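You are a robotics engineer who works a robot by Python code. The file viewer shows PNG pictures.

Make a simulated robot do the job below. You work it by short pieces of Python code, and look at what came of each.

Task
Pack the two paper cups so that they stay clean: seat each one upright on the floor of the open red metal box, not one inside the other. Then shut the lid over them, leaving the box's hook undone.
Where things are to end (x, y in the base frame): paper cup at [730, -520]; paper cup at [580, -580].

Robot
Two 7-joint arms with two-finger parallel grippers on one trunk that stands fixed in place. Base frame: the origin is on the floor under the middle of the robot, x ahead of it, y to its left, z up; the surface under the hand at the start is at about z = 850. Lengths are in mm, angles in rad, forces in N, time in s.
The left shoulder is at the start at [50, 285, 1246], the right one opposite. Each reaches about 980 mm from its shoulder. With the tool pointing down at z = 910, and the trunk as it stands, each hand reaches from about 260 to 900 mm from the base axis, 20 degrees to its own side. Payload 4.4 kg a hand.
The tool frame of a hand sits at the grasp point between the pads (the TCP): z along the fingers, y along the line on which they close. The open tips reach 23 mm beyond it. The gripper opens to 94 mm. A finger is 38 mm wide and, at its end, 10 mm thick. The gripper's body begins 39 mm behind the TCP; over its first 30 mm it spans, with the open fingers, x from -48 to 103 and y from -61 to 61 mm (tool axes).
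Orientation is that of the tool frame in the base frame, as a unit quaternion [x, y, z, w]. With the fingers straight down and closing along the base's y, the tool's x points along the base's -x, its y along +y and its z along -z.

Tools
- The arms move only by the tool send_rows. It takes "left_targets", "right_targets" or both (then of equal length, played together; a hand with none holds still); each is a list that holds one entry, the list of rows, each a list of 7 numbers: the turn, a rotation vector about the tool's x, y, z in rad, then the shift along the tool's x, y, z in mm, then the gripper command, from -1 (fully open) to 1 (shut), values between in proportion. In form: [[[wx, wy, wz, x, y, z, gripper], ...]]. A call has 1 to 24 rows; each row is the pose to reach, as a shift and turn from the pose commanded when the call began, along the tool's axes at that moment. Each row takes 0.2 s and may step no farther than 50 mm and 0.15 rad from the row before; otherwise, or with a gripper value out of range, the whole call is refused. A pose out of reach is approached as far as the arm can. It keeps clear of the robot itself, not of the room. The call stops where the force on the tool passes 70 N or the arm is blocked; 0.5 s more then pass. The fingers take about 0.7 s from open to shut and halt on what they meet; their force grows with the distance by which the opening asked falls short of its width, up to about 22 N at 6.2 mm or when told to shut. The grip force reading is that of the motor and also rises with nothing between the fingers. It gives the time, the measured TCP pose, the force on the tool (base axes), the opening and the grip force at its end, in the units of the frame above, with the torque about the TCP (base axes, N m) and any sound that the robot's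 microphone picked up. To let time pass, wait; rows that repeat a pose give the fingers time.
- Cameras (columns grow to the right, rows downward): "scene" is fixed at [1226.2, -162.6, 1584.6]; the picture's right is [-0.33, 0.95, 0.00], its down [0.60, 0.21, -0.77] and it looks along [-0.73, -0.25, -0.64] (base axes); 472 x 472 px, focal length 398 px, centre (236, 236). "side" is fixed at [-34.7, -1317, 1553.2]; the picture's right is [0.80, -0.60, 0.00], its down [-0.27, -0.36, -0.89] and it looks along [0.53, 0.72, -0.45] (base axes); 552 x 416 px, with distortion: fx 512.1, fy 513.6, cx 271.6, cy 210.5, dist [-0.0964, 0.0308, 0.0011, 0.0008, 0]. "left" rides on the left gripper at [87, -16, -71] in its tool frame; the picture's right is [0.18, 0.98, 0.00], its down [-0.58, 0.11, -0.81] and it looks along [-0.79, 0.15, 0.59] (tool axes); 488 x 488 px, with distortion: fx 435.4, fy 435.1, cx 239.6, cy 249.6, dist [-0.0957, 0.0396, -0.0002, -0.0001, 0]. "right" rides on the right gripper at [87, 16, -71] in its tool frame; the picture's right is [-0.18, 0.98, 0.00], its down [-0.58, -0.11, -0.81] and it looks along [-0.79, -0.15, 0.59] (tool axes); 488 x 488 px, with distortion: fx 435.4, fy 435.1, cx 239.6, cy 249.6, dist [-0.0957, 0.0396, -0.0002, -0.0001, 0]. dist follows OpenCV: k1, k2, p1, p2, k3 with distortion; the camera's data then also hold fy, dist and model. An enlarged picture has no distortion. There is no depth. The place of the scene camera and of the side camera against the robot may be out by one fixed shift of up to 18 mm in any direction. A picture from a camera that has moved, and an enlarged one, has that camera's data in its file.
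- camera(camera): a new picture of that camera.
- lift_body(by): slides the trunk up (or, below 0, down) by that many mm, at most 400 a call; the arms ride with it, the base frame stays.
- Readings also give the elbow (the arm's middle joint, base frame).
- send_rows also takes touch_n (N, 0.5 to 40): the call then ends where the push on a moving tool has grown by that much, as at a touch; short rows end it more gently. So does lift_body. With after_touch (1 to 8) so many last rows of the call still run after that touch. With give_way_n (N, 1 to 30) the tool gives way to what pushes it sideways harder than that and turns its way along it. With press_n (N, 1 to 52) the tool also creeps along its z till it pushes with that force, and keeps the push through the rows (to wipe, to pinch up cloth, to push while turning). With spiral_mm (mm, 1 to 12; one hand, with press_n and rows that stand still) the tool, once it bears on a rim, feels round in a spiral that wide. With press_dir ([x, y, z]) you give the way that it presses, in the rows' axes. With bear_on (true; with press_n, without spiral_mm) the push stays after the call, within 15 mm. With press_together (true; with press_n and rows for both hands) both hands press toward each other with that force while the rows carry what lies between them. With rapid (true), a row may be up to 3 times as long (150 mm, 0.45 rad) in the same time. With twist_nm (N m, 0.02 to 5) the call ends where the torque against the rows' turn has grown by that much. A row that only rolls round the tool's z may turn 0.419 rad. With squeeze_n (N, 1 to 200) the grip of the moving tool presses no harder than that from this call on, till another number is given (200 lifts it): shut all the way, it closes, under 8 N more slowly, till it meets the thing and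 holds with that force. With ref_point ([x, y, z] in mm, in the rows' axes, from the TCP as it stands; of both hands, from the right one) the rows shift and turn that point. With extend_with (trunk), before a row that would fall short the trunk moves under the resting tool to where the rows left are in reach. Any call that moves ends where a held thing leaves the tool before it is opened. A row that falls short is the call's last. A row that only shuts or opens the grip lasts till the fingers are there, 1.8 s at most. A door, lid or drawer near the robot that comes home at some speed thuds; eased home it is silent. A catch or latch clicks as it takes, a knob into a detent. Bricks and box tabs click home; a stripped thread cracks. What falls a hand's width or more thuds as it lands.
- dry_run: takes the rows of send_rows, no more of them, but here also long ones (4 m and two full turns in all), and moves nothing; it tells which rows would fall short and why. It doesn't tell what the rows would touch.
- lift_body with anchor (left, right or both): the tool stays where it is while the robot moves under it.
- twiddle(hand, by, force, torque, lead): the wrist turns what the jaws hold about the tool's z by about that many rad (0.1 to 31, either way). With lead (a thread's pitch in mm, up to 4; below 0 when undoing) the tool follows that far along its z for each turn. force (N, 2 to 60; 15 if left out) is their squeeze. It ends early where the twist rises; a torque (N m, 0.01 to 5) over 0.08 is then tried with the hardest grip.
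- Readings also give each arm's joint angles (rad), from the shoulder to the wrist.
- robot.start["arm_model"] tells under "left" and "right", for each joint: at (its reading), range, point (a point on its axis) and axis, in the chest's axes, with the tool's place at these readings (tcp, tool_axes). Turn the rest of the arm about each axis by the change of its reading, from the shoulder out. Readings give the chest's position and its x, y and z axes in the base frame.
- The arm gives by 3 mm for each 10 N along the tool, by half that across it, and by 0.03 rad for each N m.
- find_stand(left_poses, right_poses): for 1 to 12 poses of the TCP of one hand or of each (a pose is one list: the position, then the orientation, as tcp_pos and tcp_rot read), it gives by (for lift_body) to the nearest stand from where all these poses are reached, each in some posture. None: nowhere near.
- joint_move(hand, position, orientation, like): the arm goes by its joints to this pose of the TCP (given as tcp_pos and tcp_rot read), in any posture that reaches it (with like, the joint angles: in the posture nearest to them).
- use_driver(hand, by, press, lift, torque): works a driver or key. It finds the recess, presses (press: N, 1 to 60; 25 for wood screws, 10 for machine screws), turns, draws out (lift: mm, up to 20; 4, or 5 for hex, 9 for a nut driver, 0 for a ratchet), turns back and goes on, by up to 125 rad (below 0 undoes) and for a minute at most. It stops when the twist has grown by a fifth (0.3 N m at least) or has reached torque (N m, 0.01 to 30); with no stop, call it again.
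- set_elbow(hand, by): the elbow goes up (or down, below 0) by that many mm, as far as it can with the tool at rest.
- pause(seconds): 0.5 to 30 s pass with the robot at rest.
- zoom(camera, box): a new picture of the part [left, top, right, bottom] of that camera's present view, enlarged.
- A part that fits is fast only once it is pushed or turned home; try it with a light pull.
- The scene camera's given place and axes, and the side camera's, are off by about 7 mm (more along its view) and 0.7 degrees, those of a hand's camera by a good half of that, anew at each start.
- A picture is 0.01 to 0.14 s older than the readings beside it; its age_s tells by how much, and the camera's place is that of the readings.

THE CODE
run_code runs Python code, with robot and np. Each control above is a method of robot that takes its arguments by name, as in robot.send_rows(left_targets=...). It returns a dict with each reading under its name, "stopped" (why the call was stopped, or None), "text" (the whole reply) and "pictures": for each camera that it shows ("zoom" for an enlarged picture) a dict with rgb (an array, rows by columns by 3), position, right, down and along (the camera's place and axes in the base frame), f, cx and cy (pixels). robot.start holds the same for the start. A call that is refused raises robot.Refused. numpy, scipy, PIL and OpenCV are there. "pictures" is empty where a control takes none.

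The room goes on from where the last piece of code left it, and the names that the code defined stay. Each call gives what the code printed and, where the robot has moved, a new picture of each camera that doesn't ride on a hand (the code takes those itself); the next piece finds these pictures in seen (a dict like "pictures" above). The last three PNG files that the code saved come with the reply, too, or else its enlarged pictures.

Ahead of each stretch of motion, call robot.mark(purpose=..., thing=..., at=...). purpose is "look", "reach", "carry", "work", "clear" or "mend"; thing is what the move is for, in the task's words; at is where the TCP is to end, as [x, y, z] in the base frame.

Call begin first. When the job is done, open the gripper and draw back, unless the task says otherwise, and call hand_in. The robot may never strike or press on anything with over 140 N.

Request:
begin()

```text
The code runs in /workdir/runs/start0.
clock: 0.0
left_tcp_pos: [593.0, -60.8, 1284.5]
left_tcp_rot: [-0.001, 1.0, 0.0, 0.0]
left_wrist_force: [0.9, -0.5, 0.4]
left_torque: [-0.05, -0.01, -0.02]
left_grip_width: 94.1
left_gripper_force: 0.1
left_joint angles: [1.625, 0.033, -1.133, 1.314, 1.51, -2.011, 1.281]
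left_elbow: [468.1, 283.3, 1278.0]
right_tcp_pos: [333.1, -511.0, 1231.6]
right_tcp_rot: [0.0, 1.0, 0.0, 0.0]
right_wrist_force: [-0.7, -0.2, 0.9]
right_torque: [0.01, 0.0, 0.01]
right_grip_width: 93.9
right_gripper_force: 0.0
right_joint angles: [0.442, 2.232, -0.387, 2.248, 2.129, -1.318, 0.328]
right_elbow: [-42.1, -621.8, 1482.5]
trunk travel left (down, up): [-325.0, 238.0]
chest position: [-0.7, 0.4, 1246.8]
chest axes: [[1.0, 0.0, 0.0], [0.0, 1.0, 0.0], [0.0, 0.0, 1.0]]
at 0 s; pictures: scene, side
```

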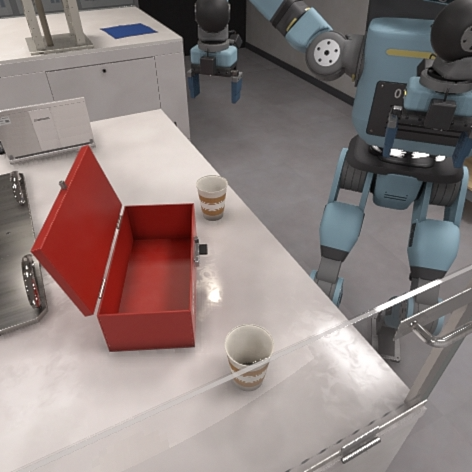

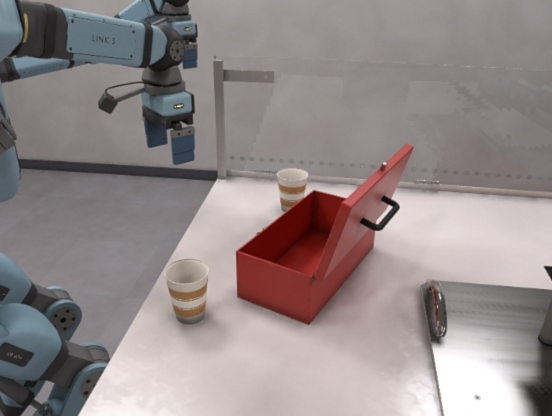

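```python
import numpy as np
print(robot.start.keys())
print(robot.start['arm_model'])
for k,v in robot.start['pictures'].items():
    print(k,{a:b for a,b in v.items() if a!='rgb'})
z1=robot.zoom(camera='scene',box=[20,130,260,370])
z2=robot.zoom(camera='side',box=[150,120,430,340])
z3=robot.zoom(camera='scene',box=[190,300,310,420])
```

```text
dict_keys(['stopped', 'text', 'clock', 'left_tcp_pos', 'left_tcp_rot', 'left_wrist_force', 'left_torque', 'left_grip_width', 'left_gripper_force', 'left_joint angles', 'left_elbow', 'right_tcp_pos', 'right_tcp_rot', 'right_wrist_force', 'right_torque', 'right_grip_width', 'right_gripper_force', 'right_joint angles', 'right_elbow', 'trunk travel left (down, up)', 'chest position', 'chest axes', 'pictures', 'arm_model'])
{'left': {'at': [1.62525, 0.03368, -1.13272, 1.31406, 1.51023, -2.0101, 1.28055], 'range': [[-1.15192, 2.96706], [-0.40143, 2.56563], [-2.56563, 2.56563], [0.03491, 2.51327], [-2.86234, 2.86234], [-2.00713, 2.00713], [-3.00197, 3.00197]], 'point': [[50.0, 209.4, 0.0], [50.0, 285.0, 0.0], [175.7, 289.2, 6.9], [469.3, 281.0, 31.3], [521.9, 175.3, 84.6], [592.8, -60.5, 200.3], [592.7, -60.5, 145.3]], 'axis': [[0.0, -1.0, 0.0], [-0.0544, 0.0, 0.9985], [-0.998, -0.0337, -0.0544], [0.0635, -0.4239, -0.9035], [-0.2605, 0.8669, -0.425], [-0.9578, -0.2875, 0.0006], [0.0007, -0.0001, 1.0]], 'slides': [False, False, False, False, False, False, False], 'tcp': [592.7, -60.4, 38.3], 'tool_axes': [[-1.0, -0.0015, 0.0007], [-0.0015, 1.0, 0.0001], [-0.0007, 0.0001, -1.0]]}, 'right': {'at': [0.44192, 2.23315, -0.38746, 2.24781, 2.12843, -1.3186, 0.32882], 'range': [[-1.15192, 2.96706], [-0.40143, 2.56563], [-2.56563, 2.56563], [0.03491, 2.51327], [-2.86234, 2.86234], [-2.00713, 2.00713], [-3.00197, 3.00197]], 'point': [[50.0, -209.4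, 0.0], [50.0, -285.0, 0.0], [16.9, -384.4, 70.0], [-41.2, -620.8, 236.0], [84.1, -596.0, 214.3], [333.4, -510.9, 146.4], [333.4, -510.9, 91.4]], 'axis': [[0.0, -1.0, 0.0], [-0.9039, 0.0, -0.4277], [-0.263, -0.7886, 0.5559], [0.0293, 0.5694, 0.8216], [0.9164, 0.3129, -0.2495], [0.3232, -0.9463, 0.0001], [0.0001, -0.0001, -1.0]], 'slides': [False, False, False, False, False, False, False], 'tcp': [333.4, -510.9, -15.6], 'tool_axes': [[-1.0, -0.0002, -0.0001], [-0.0002, 1.0, -0.0001], [0.0001, -0.0001, -1.0]]}}
scene {'position': array([1226.2, -162.6, 1584.6]), 'right': array([-0.3262,  0.9453,  0.    ]), 'down': array([ 0.6021,  0.2078, -0.7709]), 'along': array([-0.7287, -0.2515, -0.6369]), 'f': 398.2, 'cx': 236.0, 'cy': 236.0, 'age_s': 0.104}
right {'position': array([ 245.8, -493.7, 1303.6]), 'right': array([0.1839, 0.9829, 0.0011]), 'down': array([ 0.5805, -0.1096,  0.8069]), 'along': array([ 0.7932, -0.1477, -0.5907]), 'f': 435.4, 'cx': 239.6, 'cy': 249.6, 'fy': 435.1, 'dist': array([-0.0957,  0.0396, -0.0002, -0.0001,  0.    ]), 'model': 'radial', 'age_s': 0.114}
left {'position': array([ 507.1,  -76.7, 1354.3]), 'right': array([-1.851e-01,  9.827e-01,  3.000e-04]), 'down': array([0.5812, 0.1092, 0.8064]), 'along': array([ 0.7924,  0.1494, -0.5914]), 'f': 435.4, 'cx': 239.6, 'cy': 249.6, 'fy': 435.1, 'dist': array([-0.0957,  0.0396, -0.0002, -0.0001,  0.    ]), 'model': 'radial', 'age_s': 0.118}
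side {'position': array([  -34.7, -1317. ,  1553.2]), 'right': array([ 0.8025, -0.5966,  0.    ]), 'down': array([-0.2701, -0.3633, -0.8916]), 'along': array([ 0.532 ,  0.7155, -0.4528]), 'f': 512.1, 'cx': 271.6, 'cy': 210.5, 'fy': 513.6, 'dist': array([-0.0964,  0.0308,  0.0011,  0.0008,  0.    ]), 'model': 'radial', 'age_s': 0.112}
at 0 s; pictures: 002_zoom.png, 003_zoom.png, 004_zoom.png
```

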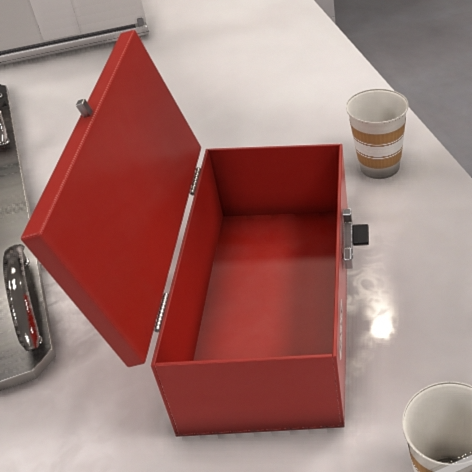

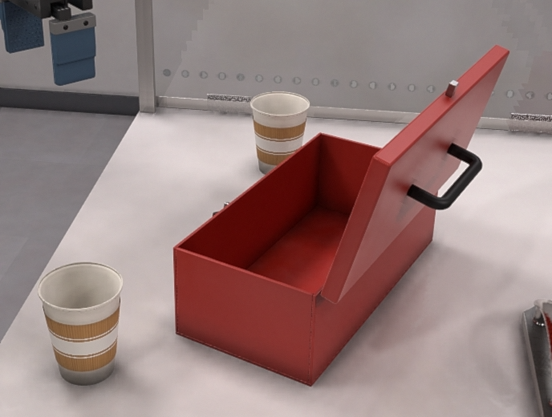

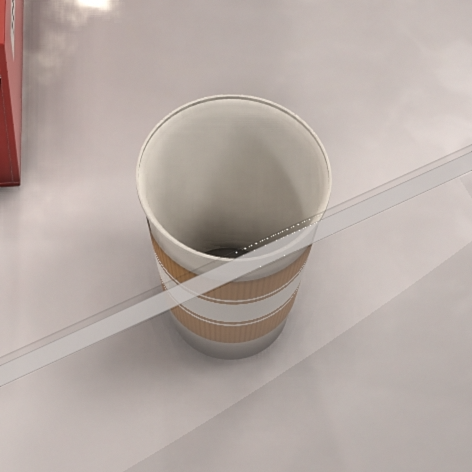

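```python
from PIL import Image
import cv2
P0=robot.start['pictures']
for k in ['left','right']:
    Image.fromarray(P0[k]['rgb']).resize((976,976),Image.LANCZOS).save(f'{k}0.png')
Z1=z1['pictures']['zoom'];Z2=z2['pictures']['zoom'];Z3=z3['pictures']['zoom']
print({a:b for a,b in Z1.items() if a!='rgb'})
print({a:b for a,b in Z2.items() if a!='rgb'})
def ray(p,u,v):
    fx=p['f'];fy=p.get('fy',fx)
    if 'dist' in p and p['dist'] is not None:
        K=np.array([[fx,0,p['cx']],[0,fy,p['cy']],[0,0,1]])
        x,y=cv2.undistortPoints(np.array([[[u,v]]],float),K,np.array(p['dist']))[0,0]
    else:
        x=(u-p['cx'])/fx;y=(v-p['cy'])/fy
    d=x*np.array(p['right'])+y*np.array(p['down'])+np.array(p['along'])
    return np.array(p['position'],float),d/np.linalg.norm(d)
def onz(p,u,v,z):
    o,d=ray(p,u,v);return o+d*(z-o[2])/d[2]
def tri(*obs):
    A=np.zeros((3,3));b=np.zeros(3);rs=[]
    for p,u,v in obs:
        o,d=ray(p,u,v);M=np.eye(3)-np.outer(d,d);A+=M;b+=M@o;rs.append((o,M))
    X=np.linalg.solve(A,b)
    return X.round(1),[round(float(np.linalg.norm(M@(X-o))),1) for o,M in rs]
def proj(p,X):
    X=np.atleast_2d(np.array(X,float))-np.array(p['position'])
    x=X@np.array(p['right']);y=X@np.array(p['down']);z=X@np.array(p['along'])
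    x=x/z;y=y/z
    if 'dist' in p and p['dist'] is not None:
        k1,k2,p1,p2,k3=p['dist'];r=x*x+y*y;s=1+k1*r+k2*r*r+k3*r**3
        x,y=x*s+2*p1*x*y+p2*(r+2*x*x),y*s+p1*(r+2*y*y)+2*p2*x*y
    return np.c_[x*p['f']+p['cx'],y*p.get('fy',p['f'])+p['cy']]
print('A near-robot, -y top',tri((Z1,341,145),(Z2,175,248)))
print('B hinge -y top',tri((Z1,206,149),(Z2,312,295)))
print('C front +y top',tri((Z1,336,356),(Z2,322,134)))
print('lid -y',tri((Z1,131,31),(Z2,380,159)))
print('lid +y',tri((Z1,31,238),(Z2,501,47)))
print('peg',tri((Z1,83,105),(Z2,453,85)))
print('cup1 rim',tri((Z1,377.5,105),(Z2,81,286)))
print('cup2 rim',tri((Z3,234,177),(Z2,280,104)))
```

```text
{'position': array([1226.2, -162.6, 1584.6]), 'right': array([-0.3262,  0.9453,  0.    ]), 'down': array([ 0.6021,  0.2078, -0.7709]), 'along': array([-0.7287, -0.2515, -0.6369]), 'f': 783.2, 'cx': 424.8, 'cy': 208.5, 'age_s': 0.104}
{'position': array([  -34.7, -1317. ,  1553.2]), 'right': array([ 0.8025, -0.5966,  0.    ]), 'down': array([-0.2701, -0.3633, -0.8916]), 'along': array([ 0.532 ,  0.7155, -0.4528]), 'f': 961.4, 'cx': 240.7, 'cy': 171.4, 'age_s': 0.112}
A near-robot, -y top (array([ 455. , -542.3,  991.7]), [4.1, 4.1])
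B hinge -y top (array([ 520. , -704. ,  991.3]), [6.2, 6.2])
C front +y top (array([ 786.5, -404.6,  990.9]), [0.9, 0.9])
lid -y (array([ 544.8, -757.8, 1162.1]), [3.0, 3.0])
lid +y (array([ 880.2, -618.4, 1160.6]), [2.0, 2.0])
peg (array([ 713.8, -691.1, 1174. ]), [2.5, 2.5])
cup1 rim (array([ 338.5, -537.9,  985.3]), [3.3, 3.3])
cup2 rim (array([ 816.7, -275.9,  984.3]), [2.8, 2.8])
at 0 s; pictures: left0.png, right0.png
```

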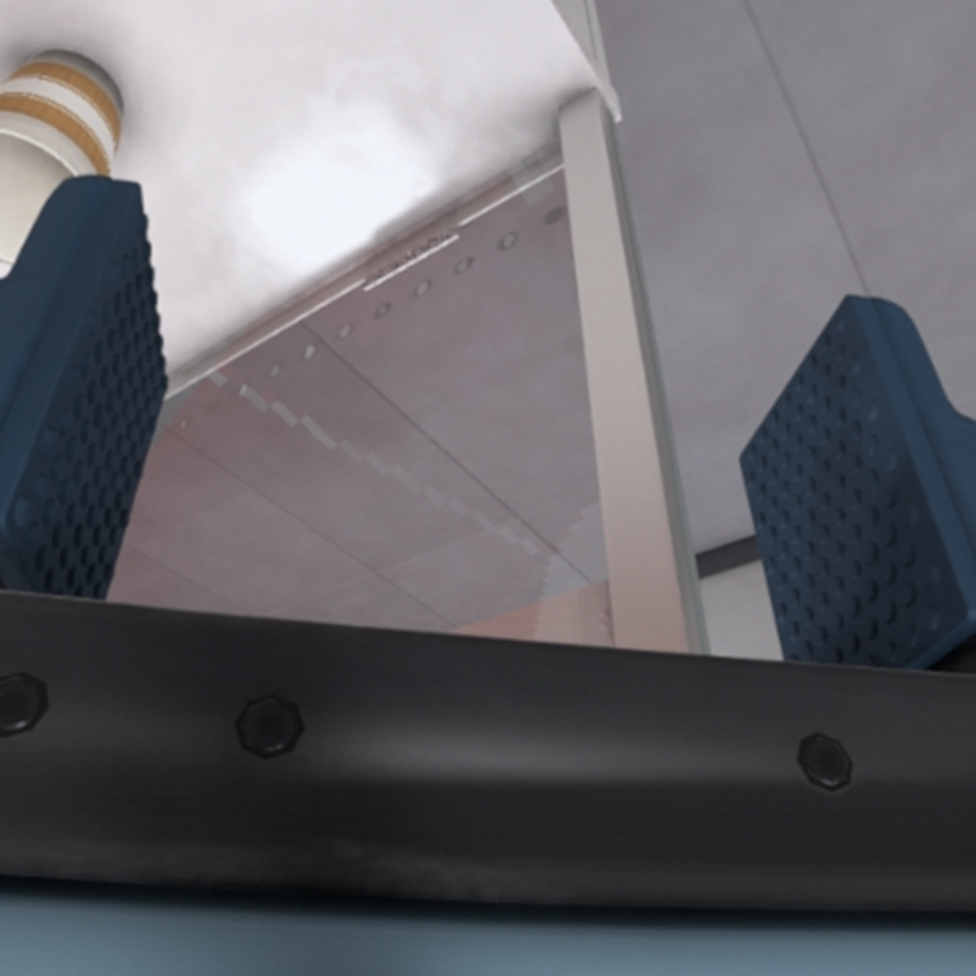

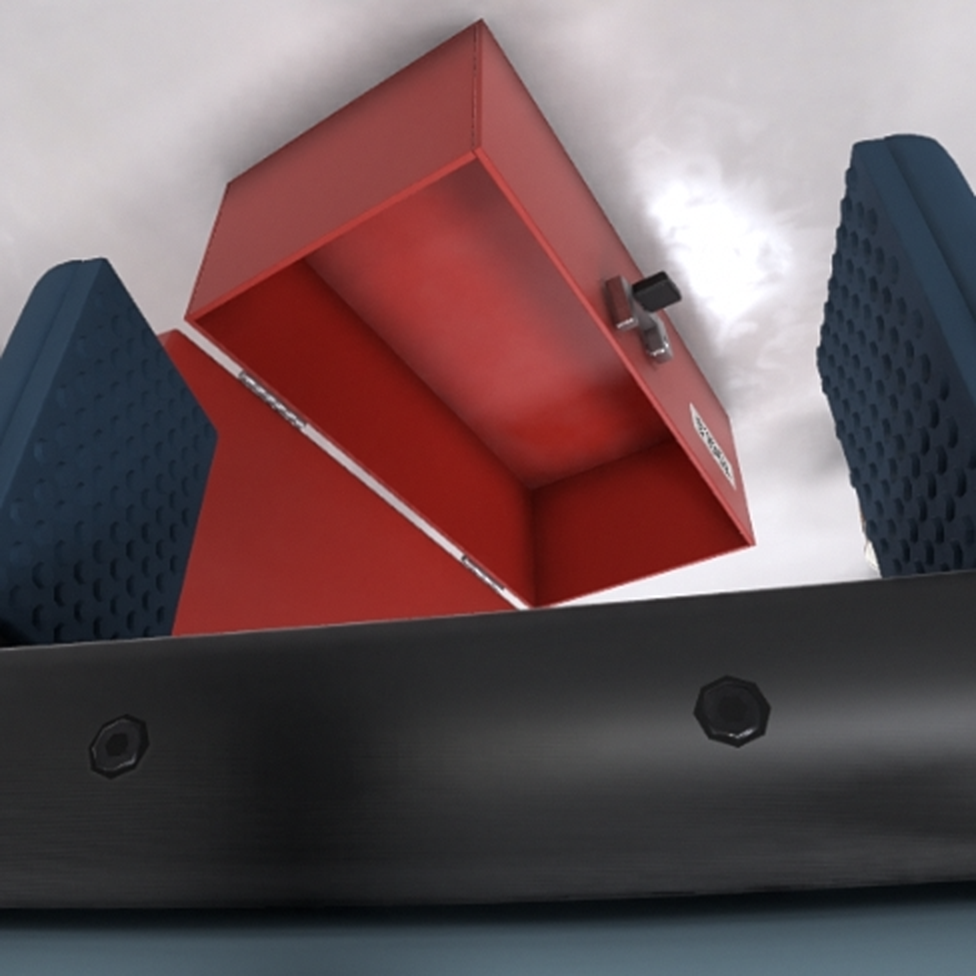

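```python
def zm(cam,box,name=None,scale=2):
    p=robot.zoom(camera=cam,box=box)['pictures']['zoom']
    if name:
        im=Image.fromarray(p['rgb']);im=im.resize((im.width*scale,im.height*scale),Image.BICUBIC);im.save(name+'.png')
    q=dict(p)
    if name:
        q['f']=p['f']*scale;q['cx']=(p['cx']+.5)*scale-.5;q['cy']=(p['cy']+.5)*scale-.5;q['rgb']=np.array(im)
    return q
S1=zm('scene',[25,135,255,365],'s1')
D1=zm('side',[210,135,425,335],'d1')
R1=zm('right',[70,0,400,330],'r1')
```

```text
at 0 s; pictures: s1.png, d1.png, r1.png
```

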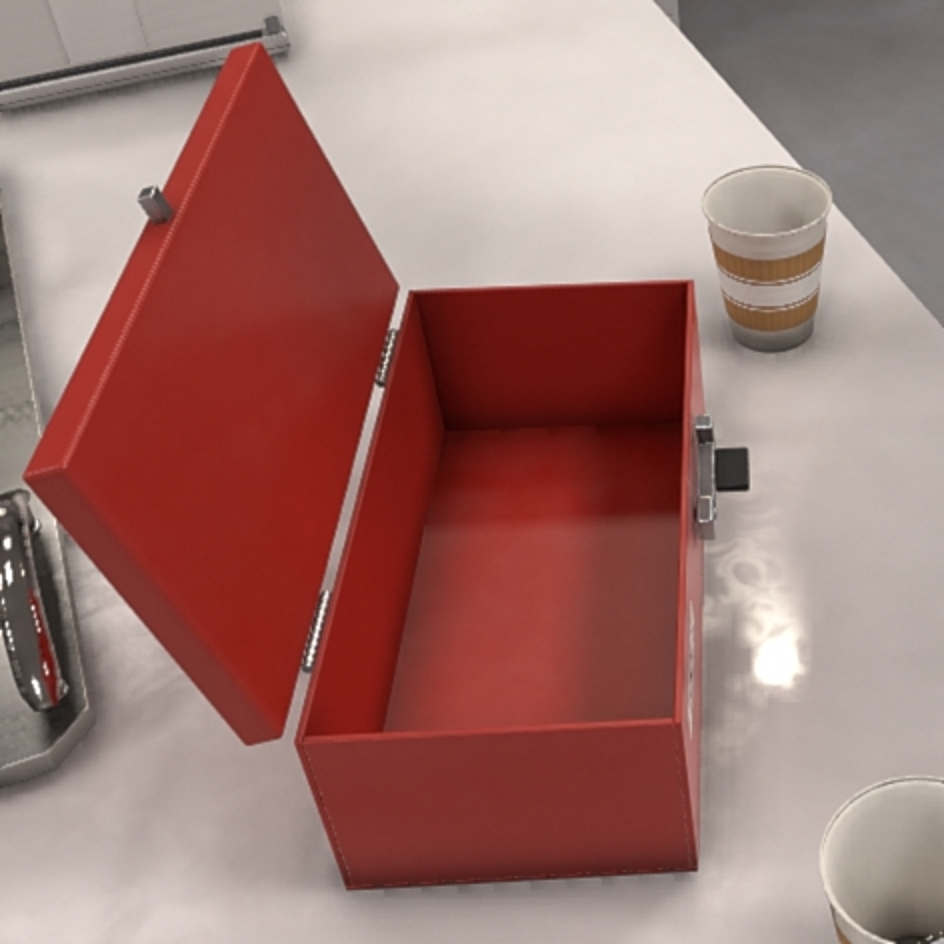

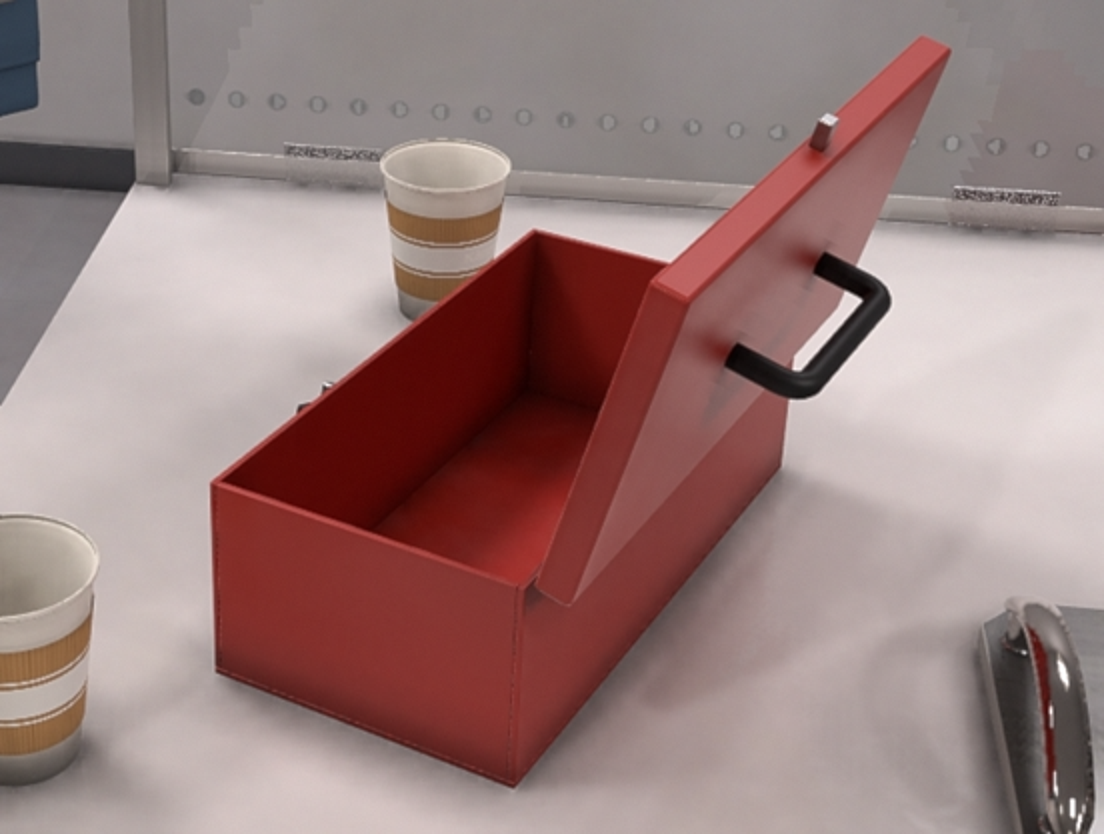

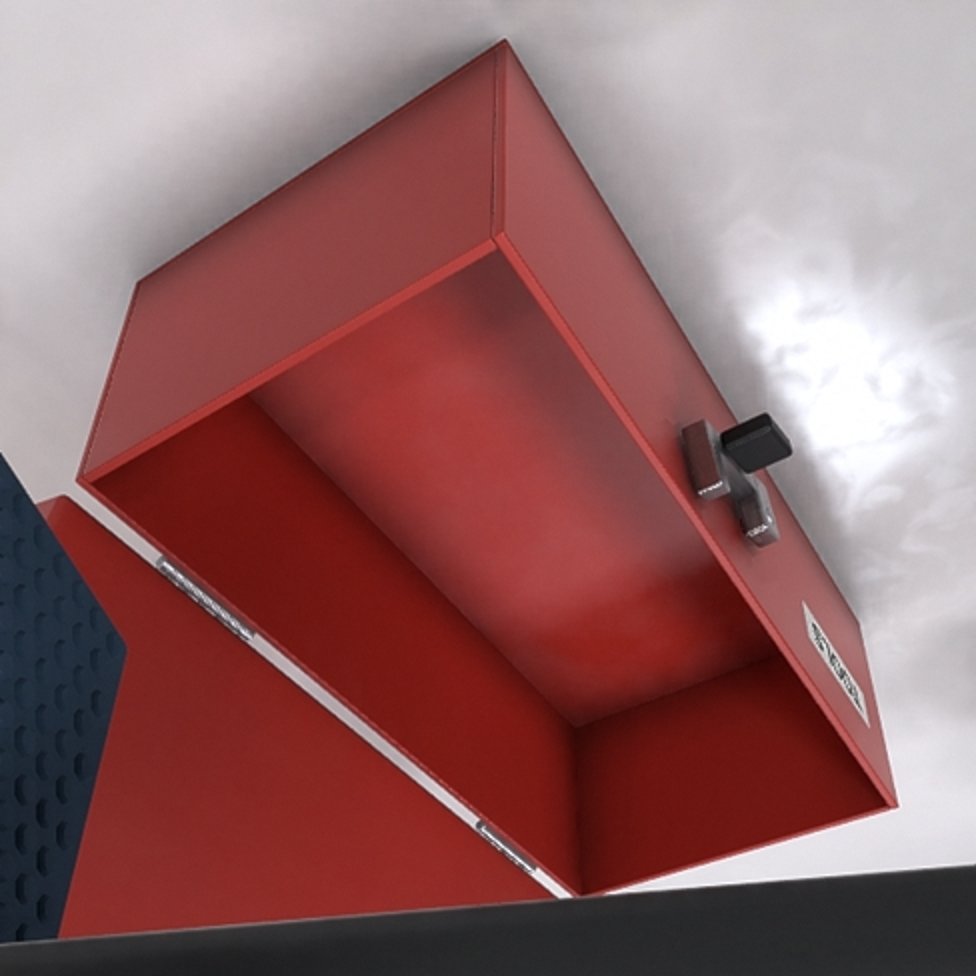

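```python
SG=zm('scene',[180,40,260,120],'sg')
DG=zm('side',[120,80,220,180],'dg')
SL=zm('scene',[375,70,472,190],'sl')
for nm,p in [('SG',SG),('DG',DG)]:
    T=np.array([333.1,-511,1231.6])
    print(nm,[ (s,t,proj(p,T+[t*19,s*47,-23]).round(0)) for s in(-1,1) for t in(-1,1)])
T=np.array([593,-60.8,1284.5])
print([ (s,t,proj(SL,T+[t*19,s*47,-23]).round(0)) for s in(-1,1) for t in(-1,1)])
```

```text
SG [(-1, -1, array([[304., 714.]])), (-1, 1, array([[234., 779.]])), (1, -1, array([[722., 769.]])), (1, 1, array([[662., 837.]]))]
DG [(-1, -1, array([[575., 787.]])), (-1, 1, array([[735., 746.]])), (1, -1, array([[386., 657.]])), (1, 1, array([[539., 622.]]))]
[(-1, -1, array([[330., 686.]])), (-1, 1, array([[323., 771.]])), (1, -1, array([[808., 758.]])), (1, 1, array([[822., 849.]]))]
at 0 s; pictures: sg.png, dg.png, sl.png
```

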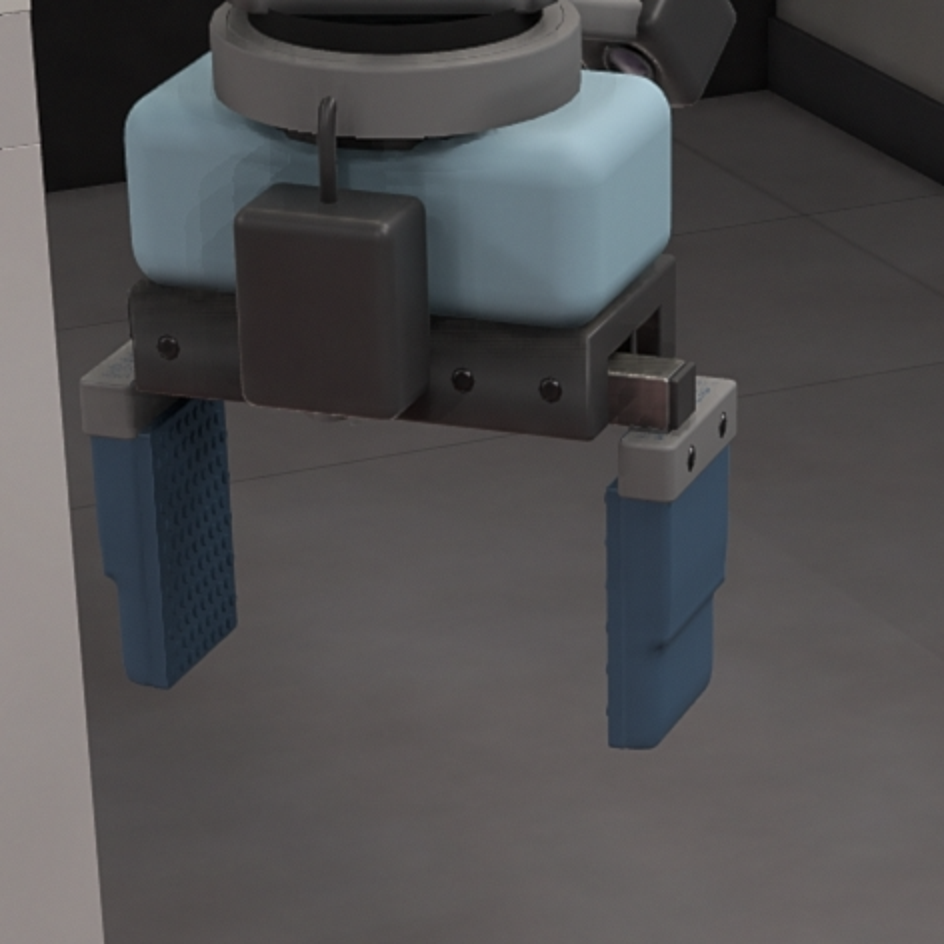

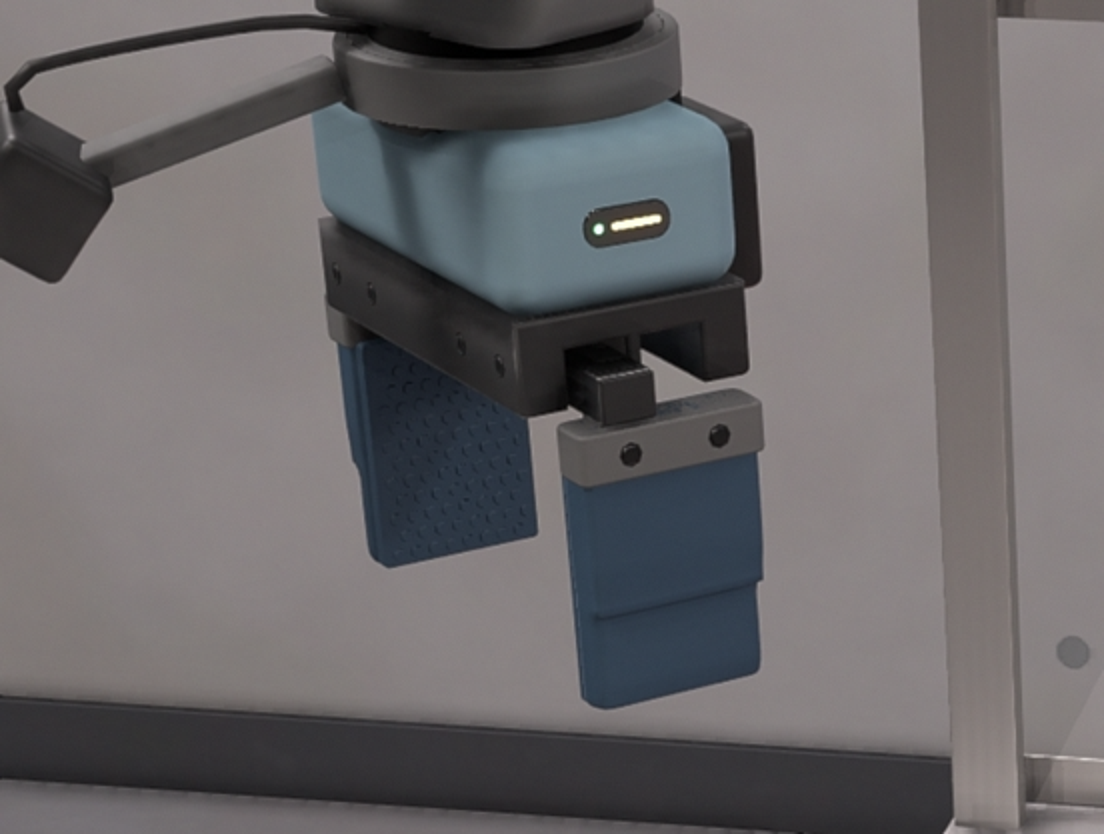

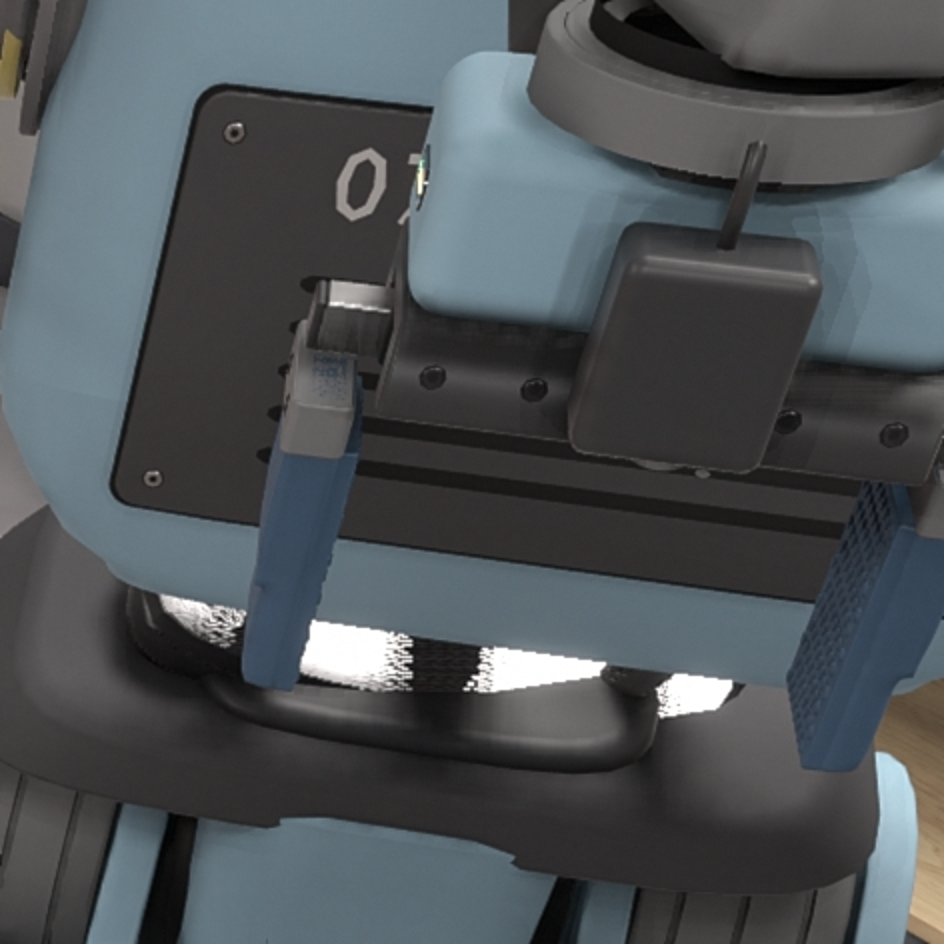

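```python
C1s=zm('scene',[182,168,242,228],'c1s')
C1d=zm('side',[140,252,240,327],'c1d')
C2d=zm('side',[252,160,332,220],'c2d')
```

```text
at 0 s; pictures: c1s.png, c1d.png, c2d.png
```

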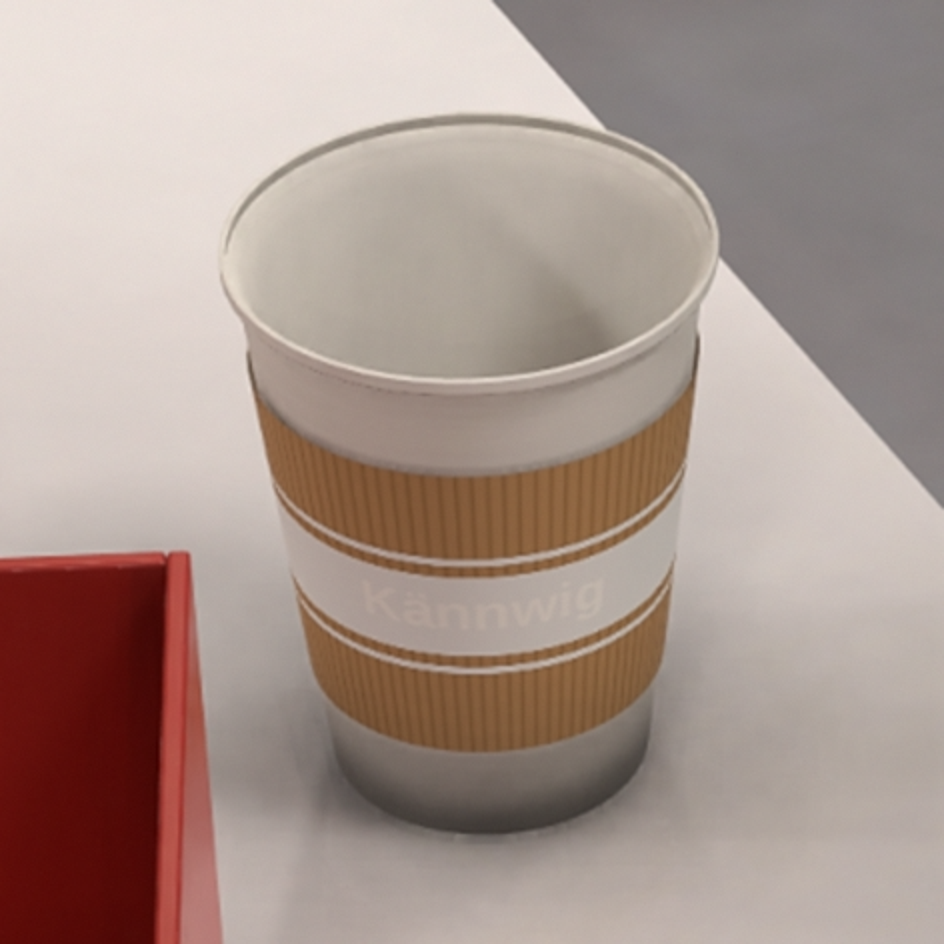

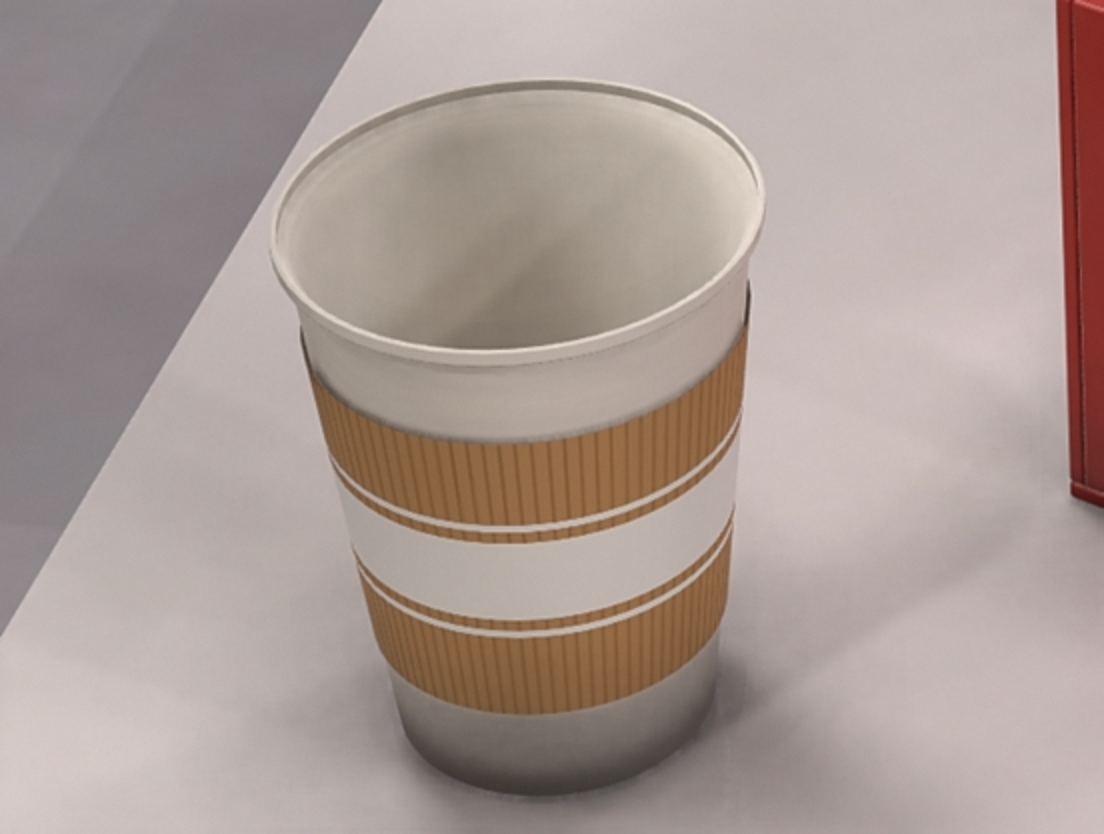

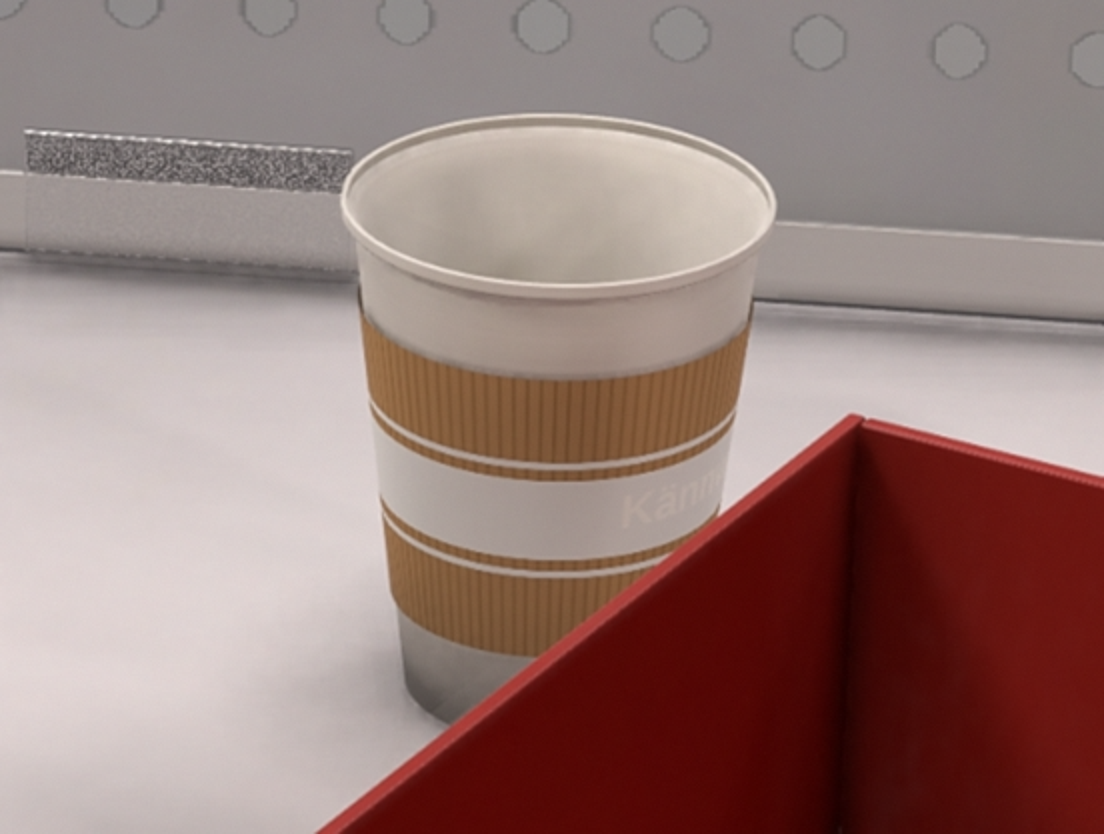

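```python
C2s=zm('scene',[208,317,288,397],'c2s')
C2l=zm('left',[0,10,140,150],'c2l')
HD=zm('side',[330,140,430,240],'hd')
```

```text
at 0 s; pictures: c2s.png, c2l.png, hd.png
```

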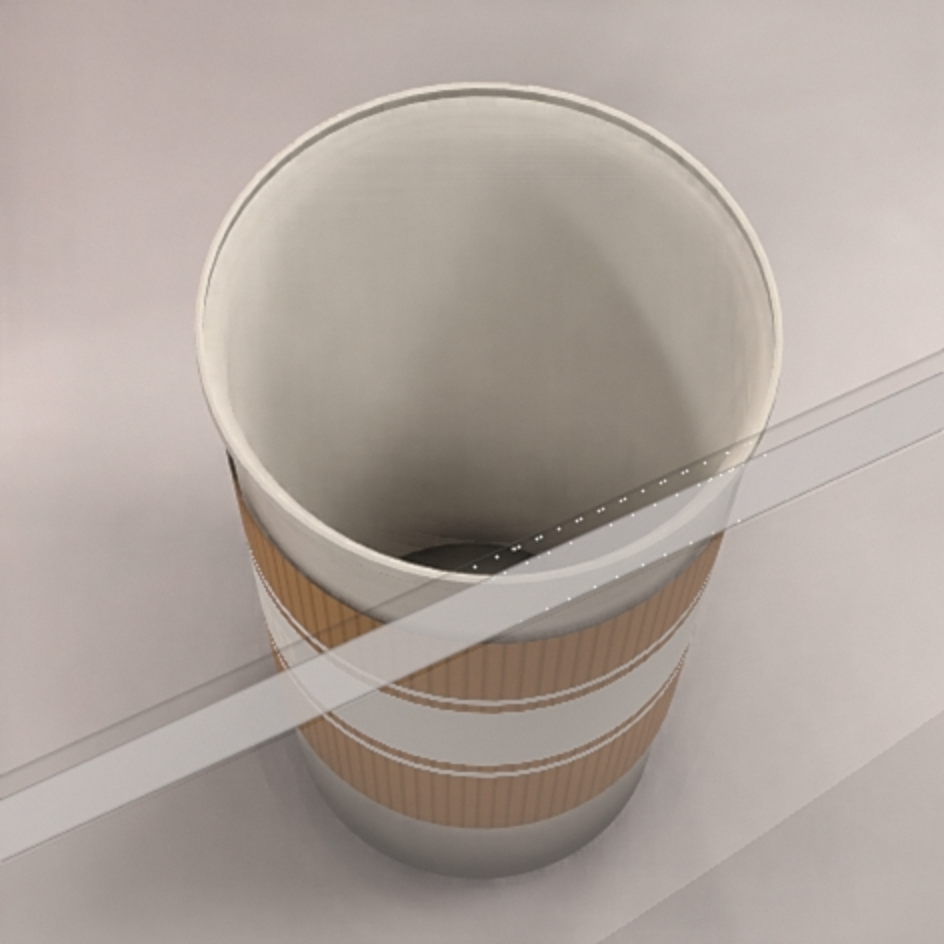

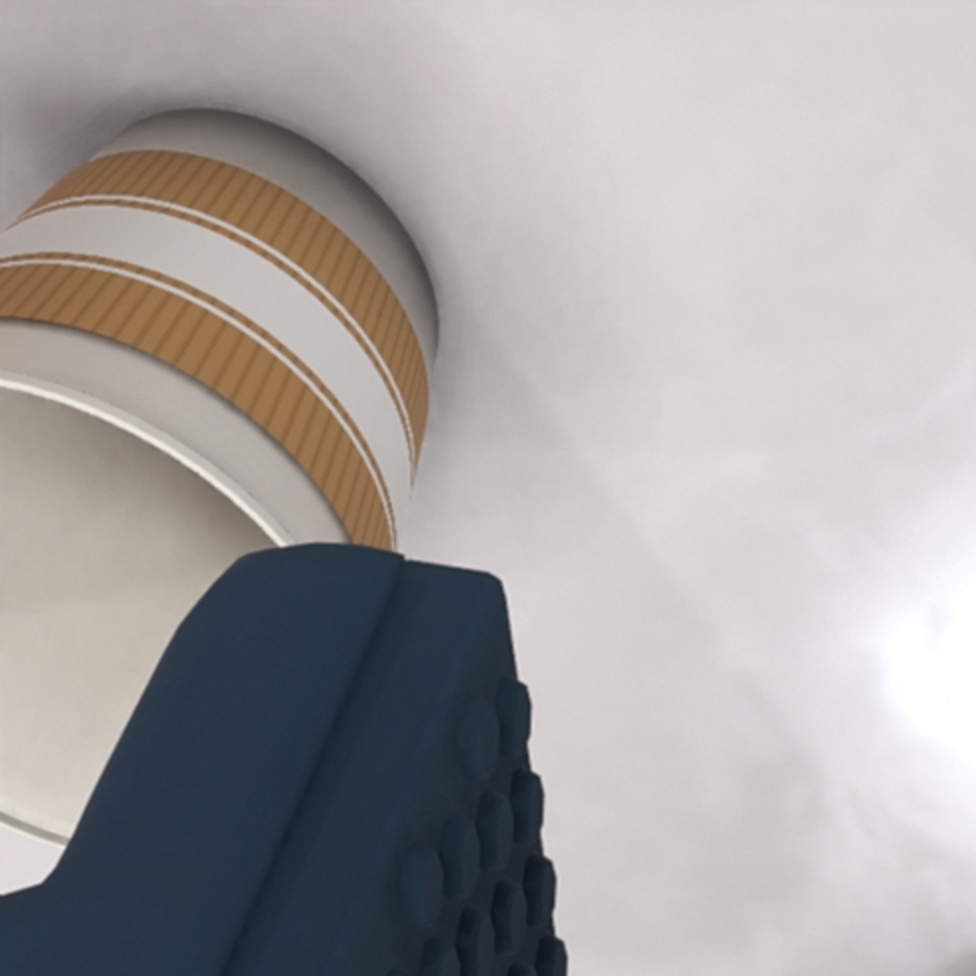

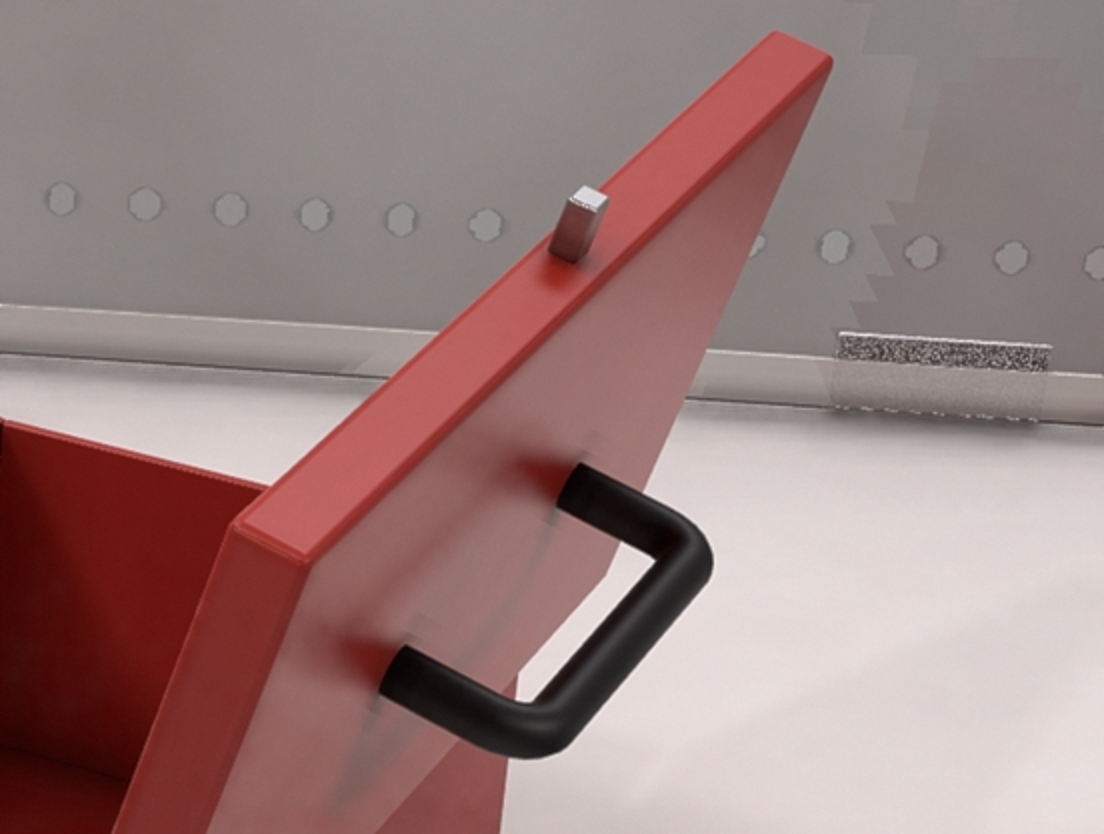

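```python
from scipy.optimize import least_squares
from scipy.spatial.transform import Rotation as Rot
def corr(p,c):
    q=dict(p);R=Rot.from_rotvec(c[3:6]).as_matrix()
    q['position']=np.array(p['position'])+c[:3]
    for k in('right','down','along'):q[k]=R@np.array(p[k])
    return q
names=['bx','by','yaw','L','W','H','zt','ang','hv','hz','LW','LT','l0','c1x','c1y','c2x','c2y','rr','rb','ch']
x0=np.array([655,-550,.39,360,175,135,850,1.85,0,0,175,18,3,338,-538,816,-276,45,30,125.])
def boxpt(g,a,b,z):
    u=np.array([np.cos(g['yaw']),np.sin(g['yaw']),0]);v=np.array([-u[1],u[0],0])
    return np.array([g['bx'],g['by'],g['zt']])+a*u+b*v+[0,0,z]
def lidpt(g,a,s,t,ang=None):
    ang=g['ang'] if ang is None else ang
    return boxpt(g,a,-g['W']/2+g['hv']+s*np.cos(ang)-t*np.sin(ang),g['H']+g['hz']+s*np.sin(ang)+t*np.cos(ang))
TR=np.array([333.1,-511,1231.6]);TL=np.array([593,-60.8,1284.5])
def circ_res(p,C,r,pts):
    out=[]
    for u,v in pts:
        X=onz(p,u,v,C[2]);out.append(np.linalg.norm(X[:2]-C[:2])-r)
    return out
def res(x,verbose=False):
    g=dict(zip(names,x));c=x[len(names):];sh=c[24:27]
    cs=c[0:6].copy();cd=c[6:12].copy();cr=c[12:18];cl=c[18:24]
    cs[:3]+=sh;cd[:3]+=sh
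    L,W,H=g['L']/2,g['W']/2,g['H']
    At,Bt,Ct,Dt=[boxpt(g,a,b,H) for a,b in[(-L,W),(-L,-W),(L,W),(L,-W)]]
    Ab,Bb,Cb,Db=[boxpt(g,a,b,0) for a,b in[(-L,W),(-L,-W),(L,W),(L,-W)]]
    lp=lambda a,s,t:lidpt(g,a*L,s*g['LW'],t*g['LT'])
    O=[(S1,cs,[(At,693,281),(Bt,409,291),(Ct,681,723),(Dt,297,741),(Cb,697,870),(Db,347,889),
        (lp(-1,1,0),260,43),(lp(-1,1,1),232,49),(lp(1,1,0),66,469),(lp(1,1,1),23,475),(lp(1,0,0),281,737),(lp(1,0,1),246,745),(lp(-1,0,0),399,289)]),
       (D1,cd,[(At,211,484),(Bt,521,588),(Ct,535,230),(Ab,216,672),(Bb,515,788),(Db,782,466),
        (lp(-1,1,0),652,281),(lp(-1,1,1),690,301),(lp(1,1,0),922,36),(lp(1,1,1),951,50),(lp(-1,0,0),536,588),(lp(-1,0,1),572,605)]),
       (R1,cr,[(At,503,233),(Ab,506,39),(Bt,77,480),(Bb,137,283),(Ct,899,806),(Cb,859,621)]),
       (SG,cs,[(TR+[-19,-47,-23],237,626),(TR+[19,-47,-23],168,690),(TR+[19,47,-23],609,748)]),
       (DG,cd,[(TR+[-19,47,-23],388,568),(TR+[19,47,-23],539,535)]),
       (SL,cs,[(TL+[19,-47,-23],293,690),(TL+[-19,47,-23],787,680),(TL+[19,47,-23],803,768)])]
    r=[]
    for p,cc,obs in O:
        q=corr(p,cc)
        for X,u,v in obs:
            e=(proj(q,X)[0]-[u,v])*np.linalg.norm(X-q['position'])/q['f']
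            r+=list(e/0.7)
            if verbose:print(e.round(1),end='')
        if verbose:print()
    c1=np.array([g['c1x'],g['c1y'],g['zt']]);c2=np.array([g['c2x'],g['c2y'],g['zt']]);up=np.array([0,0,g['ch']])
    n0=len(r)
    r+=circ_res(corr(C1s,cs),c1+up,g['rr'],[(219,262),(480,112),(720,240),(460,385),(300,160),(650,148),(300,350),(640,346)])
    r+=circ_res(corr(C1s,cs),c1,g['rb'],[(485,833),(370,800),(610,796)])
    r+=circ_res(corr(C1d,cd),c1+up,g['rr'],[(270,245),(550,77),(766,200),(490,358),(350,128),(700,108),(350,330),(690,310)])
    r+=circ_res(corr(C1d,cd),c1,g['rb'],[(540,796),(440,770),(660,762)])
    r+=circ_res(corr(C2d,cd),c2+up,g['rr'],[(341,202),(560,113),(777,210),(560,291),(420,131),(700,139)])
    r+=circ_res(corr(C2s,cs),c2+up,g['rr'],[(195,330),(485,82),(784,340),(480,581),(290,143),(690,151),(300,525)])
    r+=circ_res(corr(C2s,cs),c2,g['rb'],[(480,878),(360,835),(600,835)])
    r+=circ_res(corr(C2l,cl),c2,g['rb'],[(200,108),(340,160),(425,265),(140,122)])
    r+=circ_res(corr(C2l,cl),c2+up,g['rr'],[(5,378),(150,432),(280,530),(30,835)])
    if verbose:print(np.round(r[n0:],1))
    r+=list(c[0:3]/5)+list(c[3:6]/.009)+list(c[6:9]/5)+list(c[9:12]/.009)+list(c[12:15]/2.5)+list(c[15:18]/.005)+list(c[18:21]/2.5)+list(c[21:24]/.005)+list(sh/10)+[g['l0']]
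    return np.array(r)
sol=least_squares(res,np.r_[x0,np.zeros(27)],x_scale='jac')
res(sol.x,True)
G=dict(zip(names,sol.x));print({k:round(v,3) for k,v in G.items()})
cc=sol.x[len(names):];print(cc.round(3))
CS=cc[0:6].copy();CD=cc[6:12].copy();CS[:3]+=cc[24:];CD[:3]+=cc[24:];CR=cc[12:18];CL=cc[18:24]
print(np.sqrt(np.diag(np.linalg.inv(sol.jac.T@sol.jac)))[:20].round(2))
```

```text
[ 0.2 -0.2][0.8 0.1][ 0.1 -0.7][-0.5  0.1][ 0.5 -0.2][0.5 0. ][ 0.8 -0.5][0.2 1. ][-1.1 -1.1][-0.1  0.9][-0.3  0.3][-0.4  0.4][ 0.1 -1. ]
[ 0.3 -0.4][1.7 0.5][-0.8 -0.1][0.8 0.3][-0.1 -0.2][-0.6  0.1][-0.2  0.4][-0.6  0.2][-0.1 -0.3][ 0.3 -0.5][ 0.5 -0.3][-1.1  0.8]
[-0.  -0.1][-0.4 -0. ][0.3 0.4][0.4 0.1][-0.3 -0.7][-0.1  0.4]
[ 0.8 -0.1][0.4 0. ][-1.2 -0.4]
[-0.2  0.1][ 0.6 -0.1]
[1.  0.8][-0.4 -0.4][-0.5  0.2]
[-0.2  0.5 -0.1 -0.3 -1.7  0.6 -1.   0.2 -0.1 -0.1 -0.3 -0.6  0.4 -0.
  0.4 -0.1  0.4 -0.8  1.6  0.4  0.1  0.1  0.1  1.3 -0.3  1.5  0.7 -0.4
  0.1 -0.3 -0.6 -0.6  0.1 -0.1  0.5  0.1  0.1  0.1 -0.  -0.2 -0.1 -0.1
 -0.4 -0.2  0.2 -0.6]
{'bx': np.float64(650.425), 'by': np.float64(-549.905), 'yaw': np.float64(0.386), 'L': np.float64(357.482), 'W': np.float64(177.961), 'H': np.float64(118.174), 'zt': np.float64(852.36), 'ang': np.float64(1.831), 'hv': np.float64(-6.326), 'hz': np.float64(3.132), 'LW': np.float64(176.566), 'LT': np.float64(17.719), 'l0': np.float64(-0.0), 'c1x': np.float64(336.986), 'c1y': np.float64(-528.787), 'c2x': np.float64(814.236), 'c2y': np.float64(-272.284), 'rr': np.float64(45.154), 'rb': np.float64(29.649), 'ch': np.float64(110.669)}
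[-1.9500e-01 -2.0330e+00  6.0000e-01  3.0000e-03 -7.0000e-03 -1.1000e-02
 -1.2600e-01  2.7450e+00 -3.5400e+00 -8.0000e-03 -0.0000e+00  0.0000e+00
  5.6210e+00 -2.2930e+00 -2.7950e+00 -8.0000e-03 -2.0000e-03  3.0000e-03
 -1.4120e+00 -7.3100e-01  5.1600e-01 -1.0000e-03  1.0000e-03 -2.0000e-03
 -1.2870e+00  2.8490e+00 -1.1759e+01]
[0.58 0.96 0.   0.64 0.49 0.51 0.93 0.   0.44 0.53 0.58 0.38 1.   0.69
 0.66 0.9  0.98 0.19 0.49 0.52]
at 0 s; pictures: none, as the robot has not moved
```

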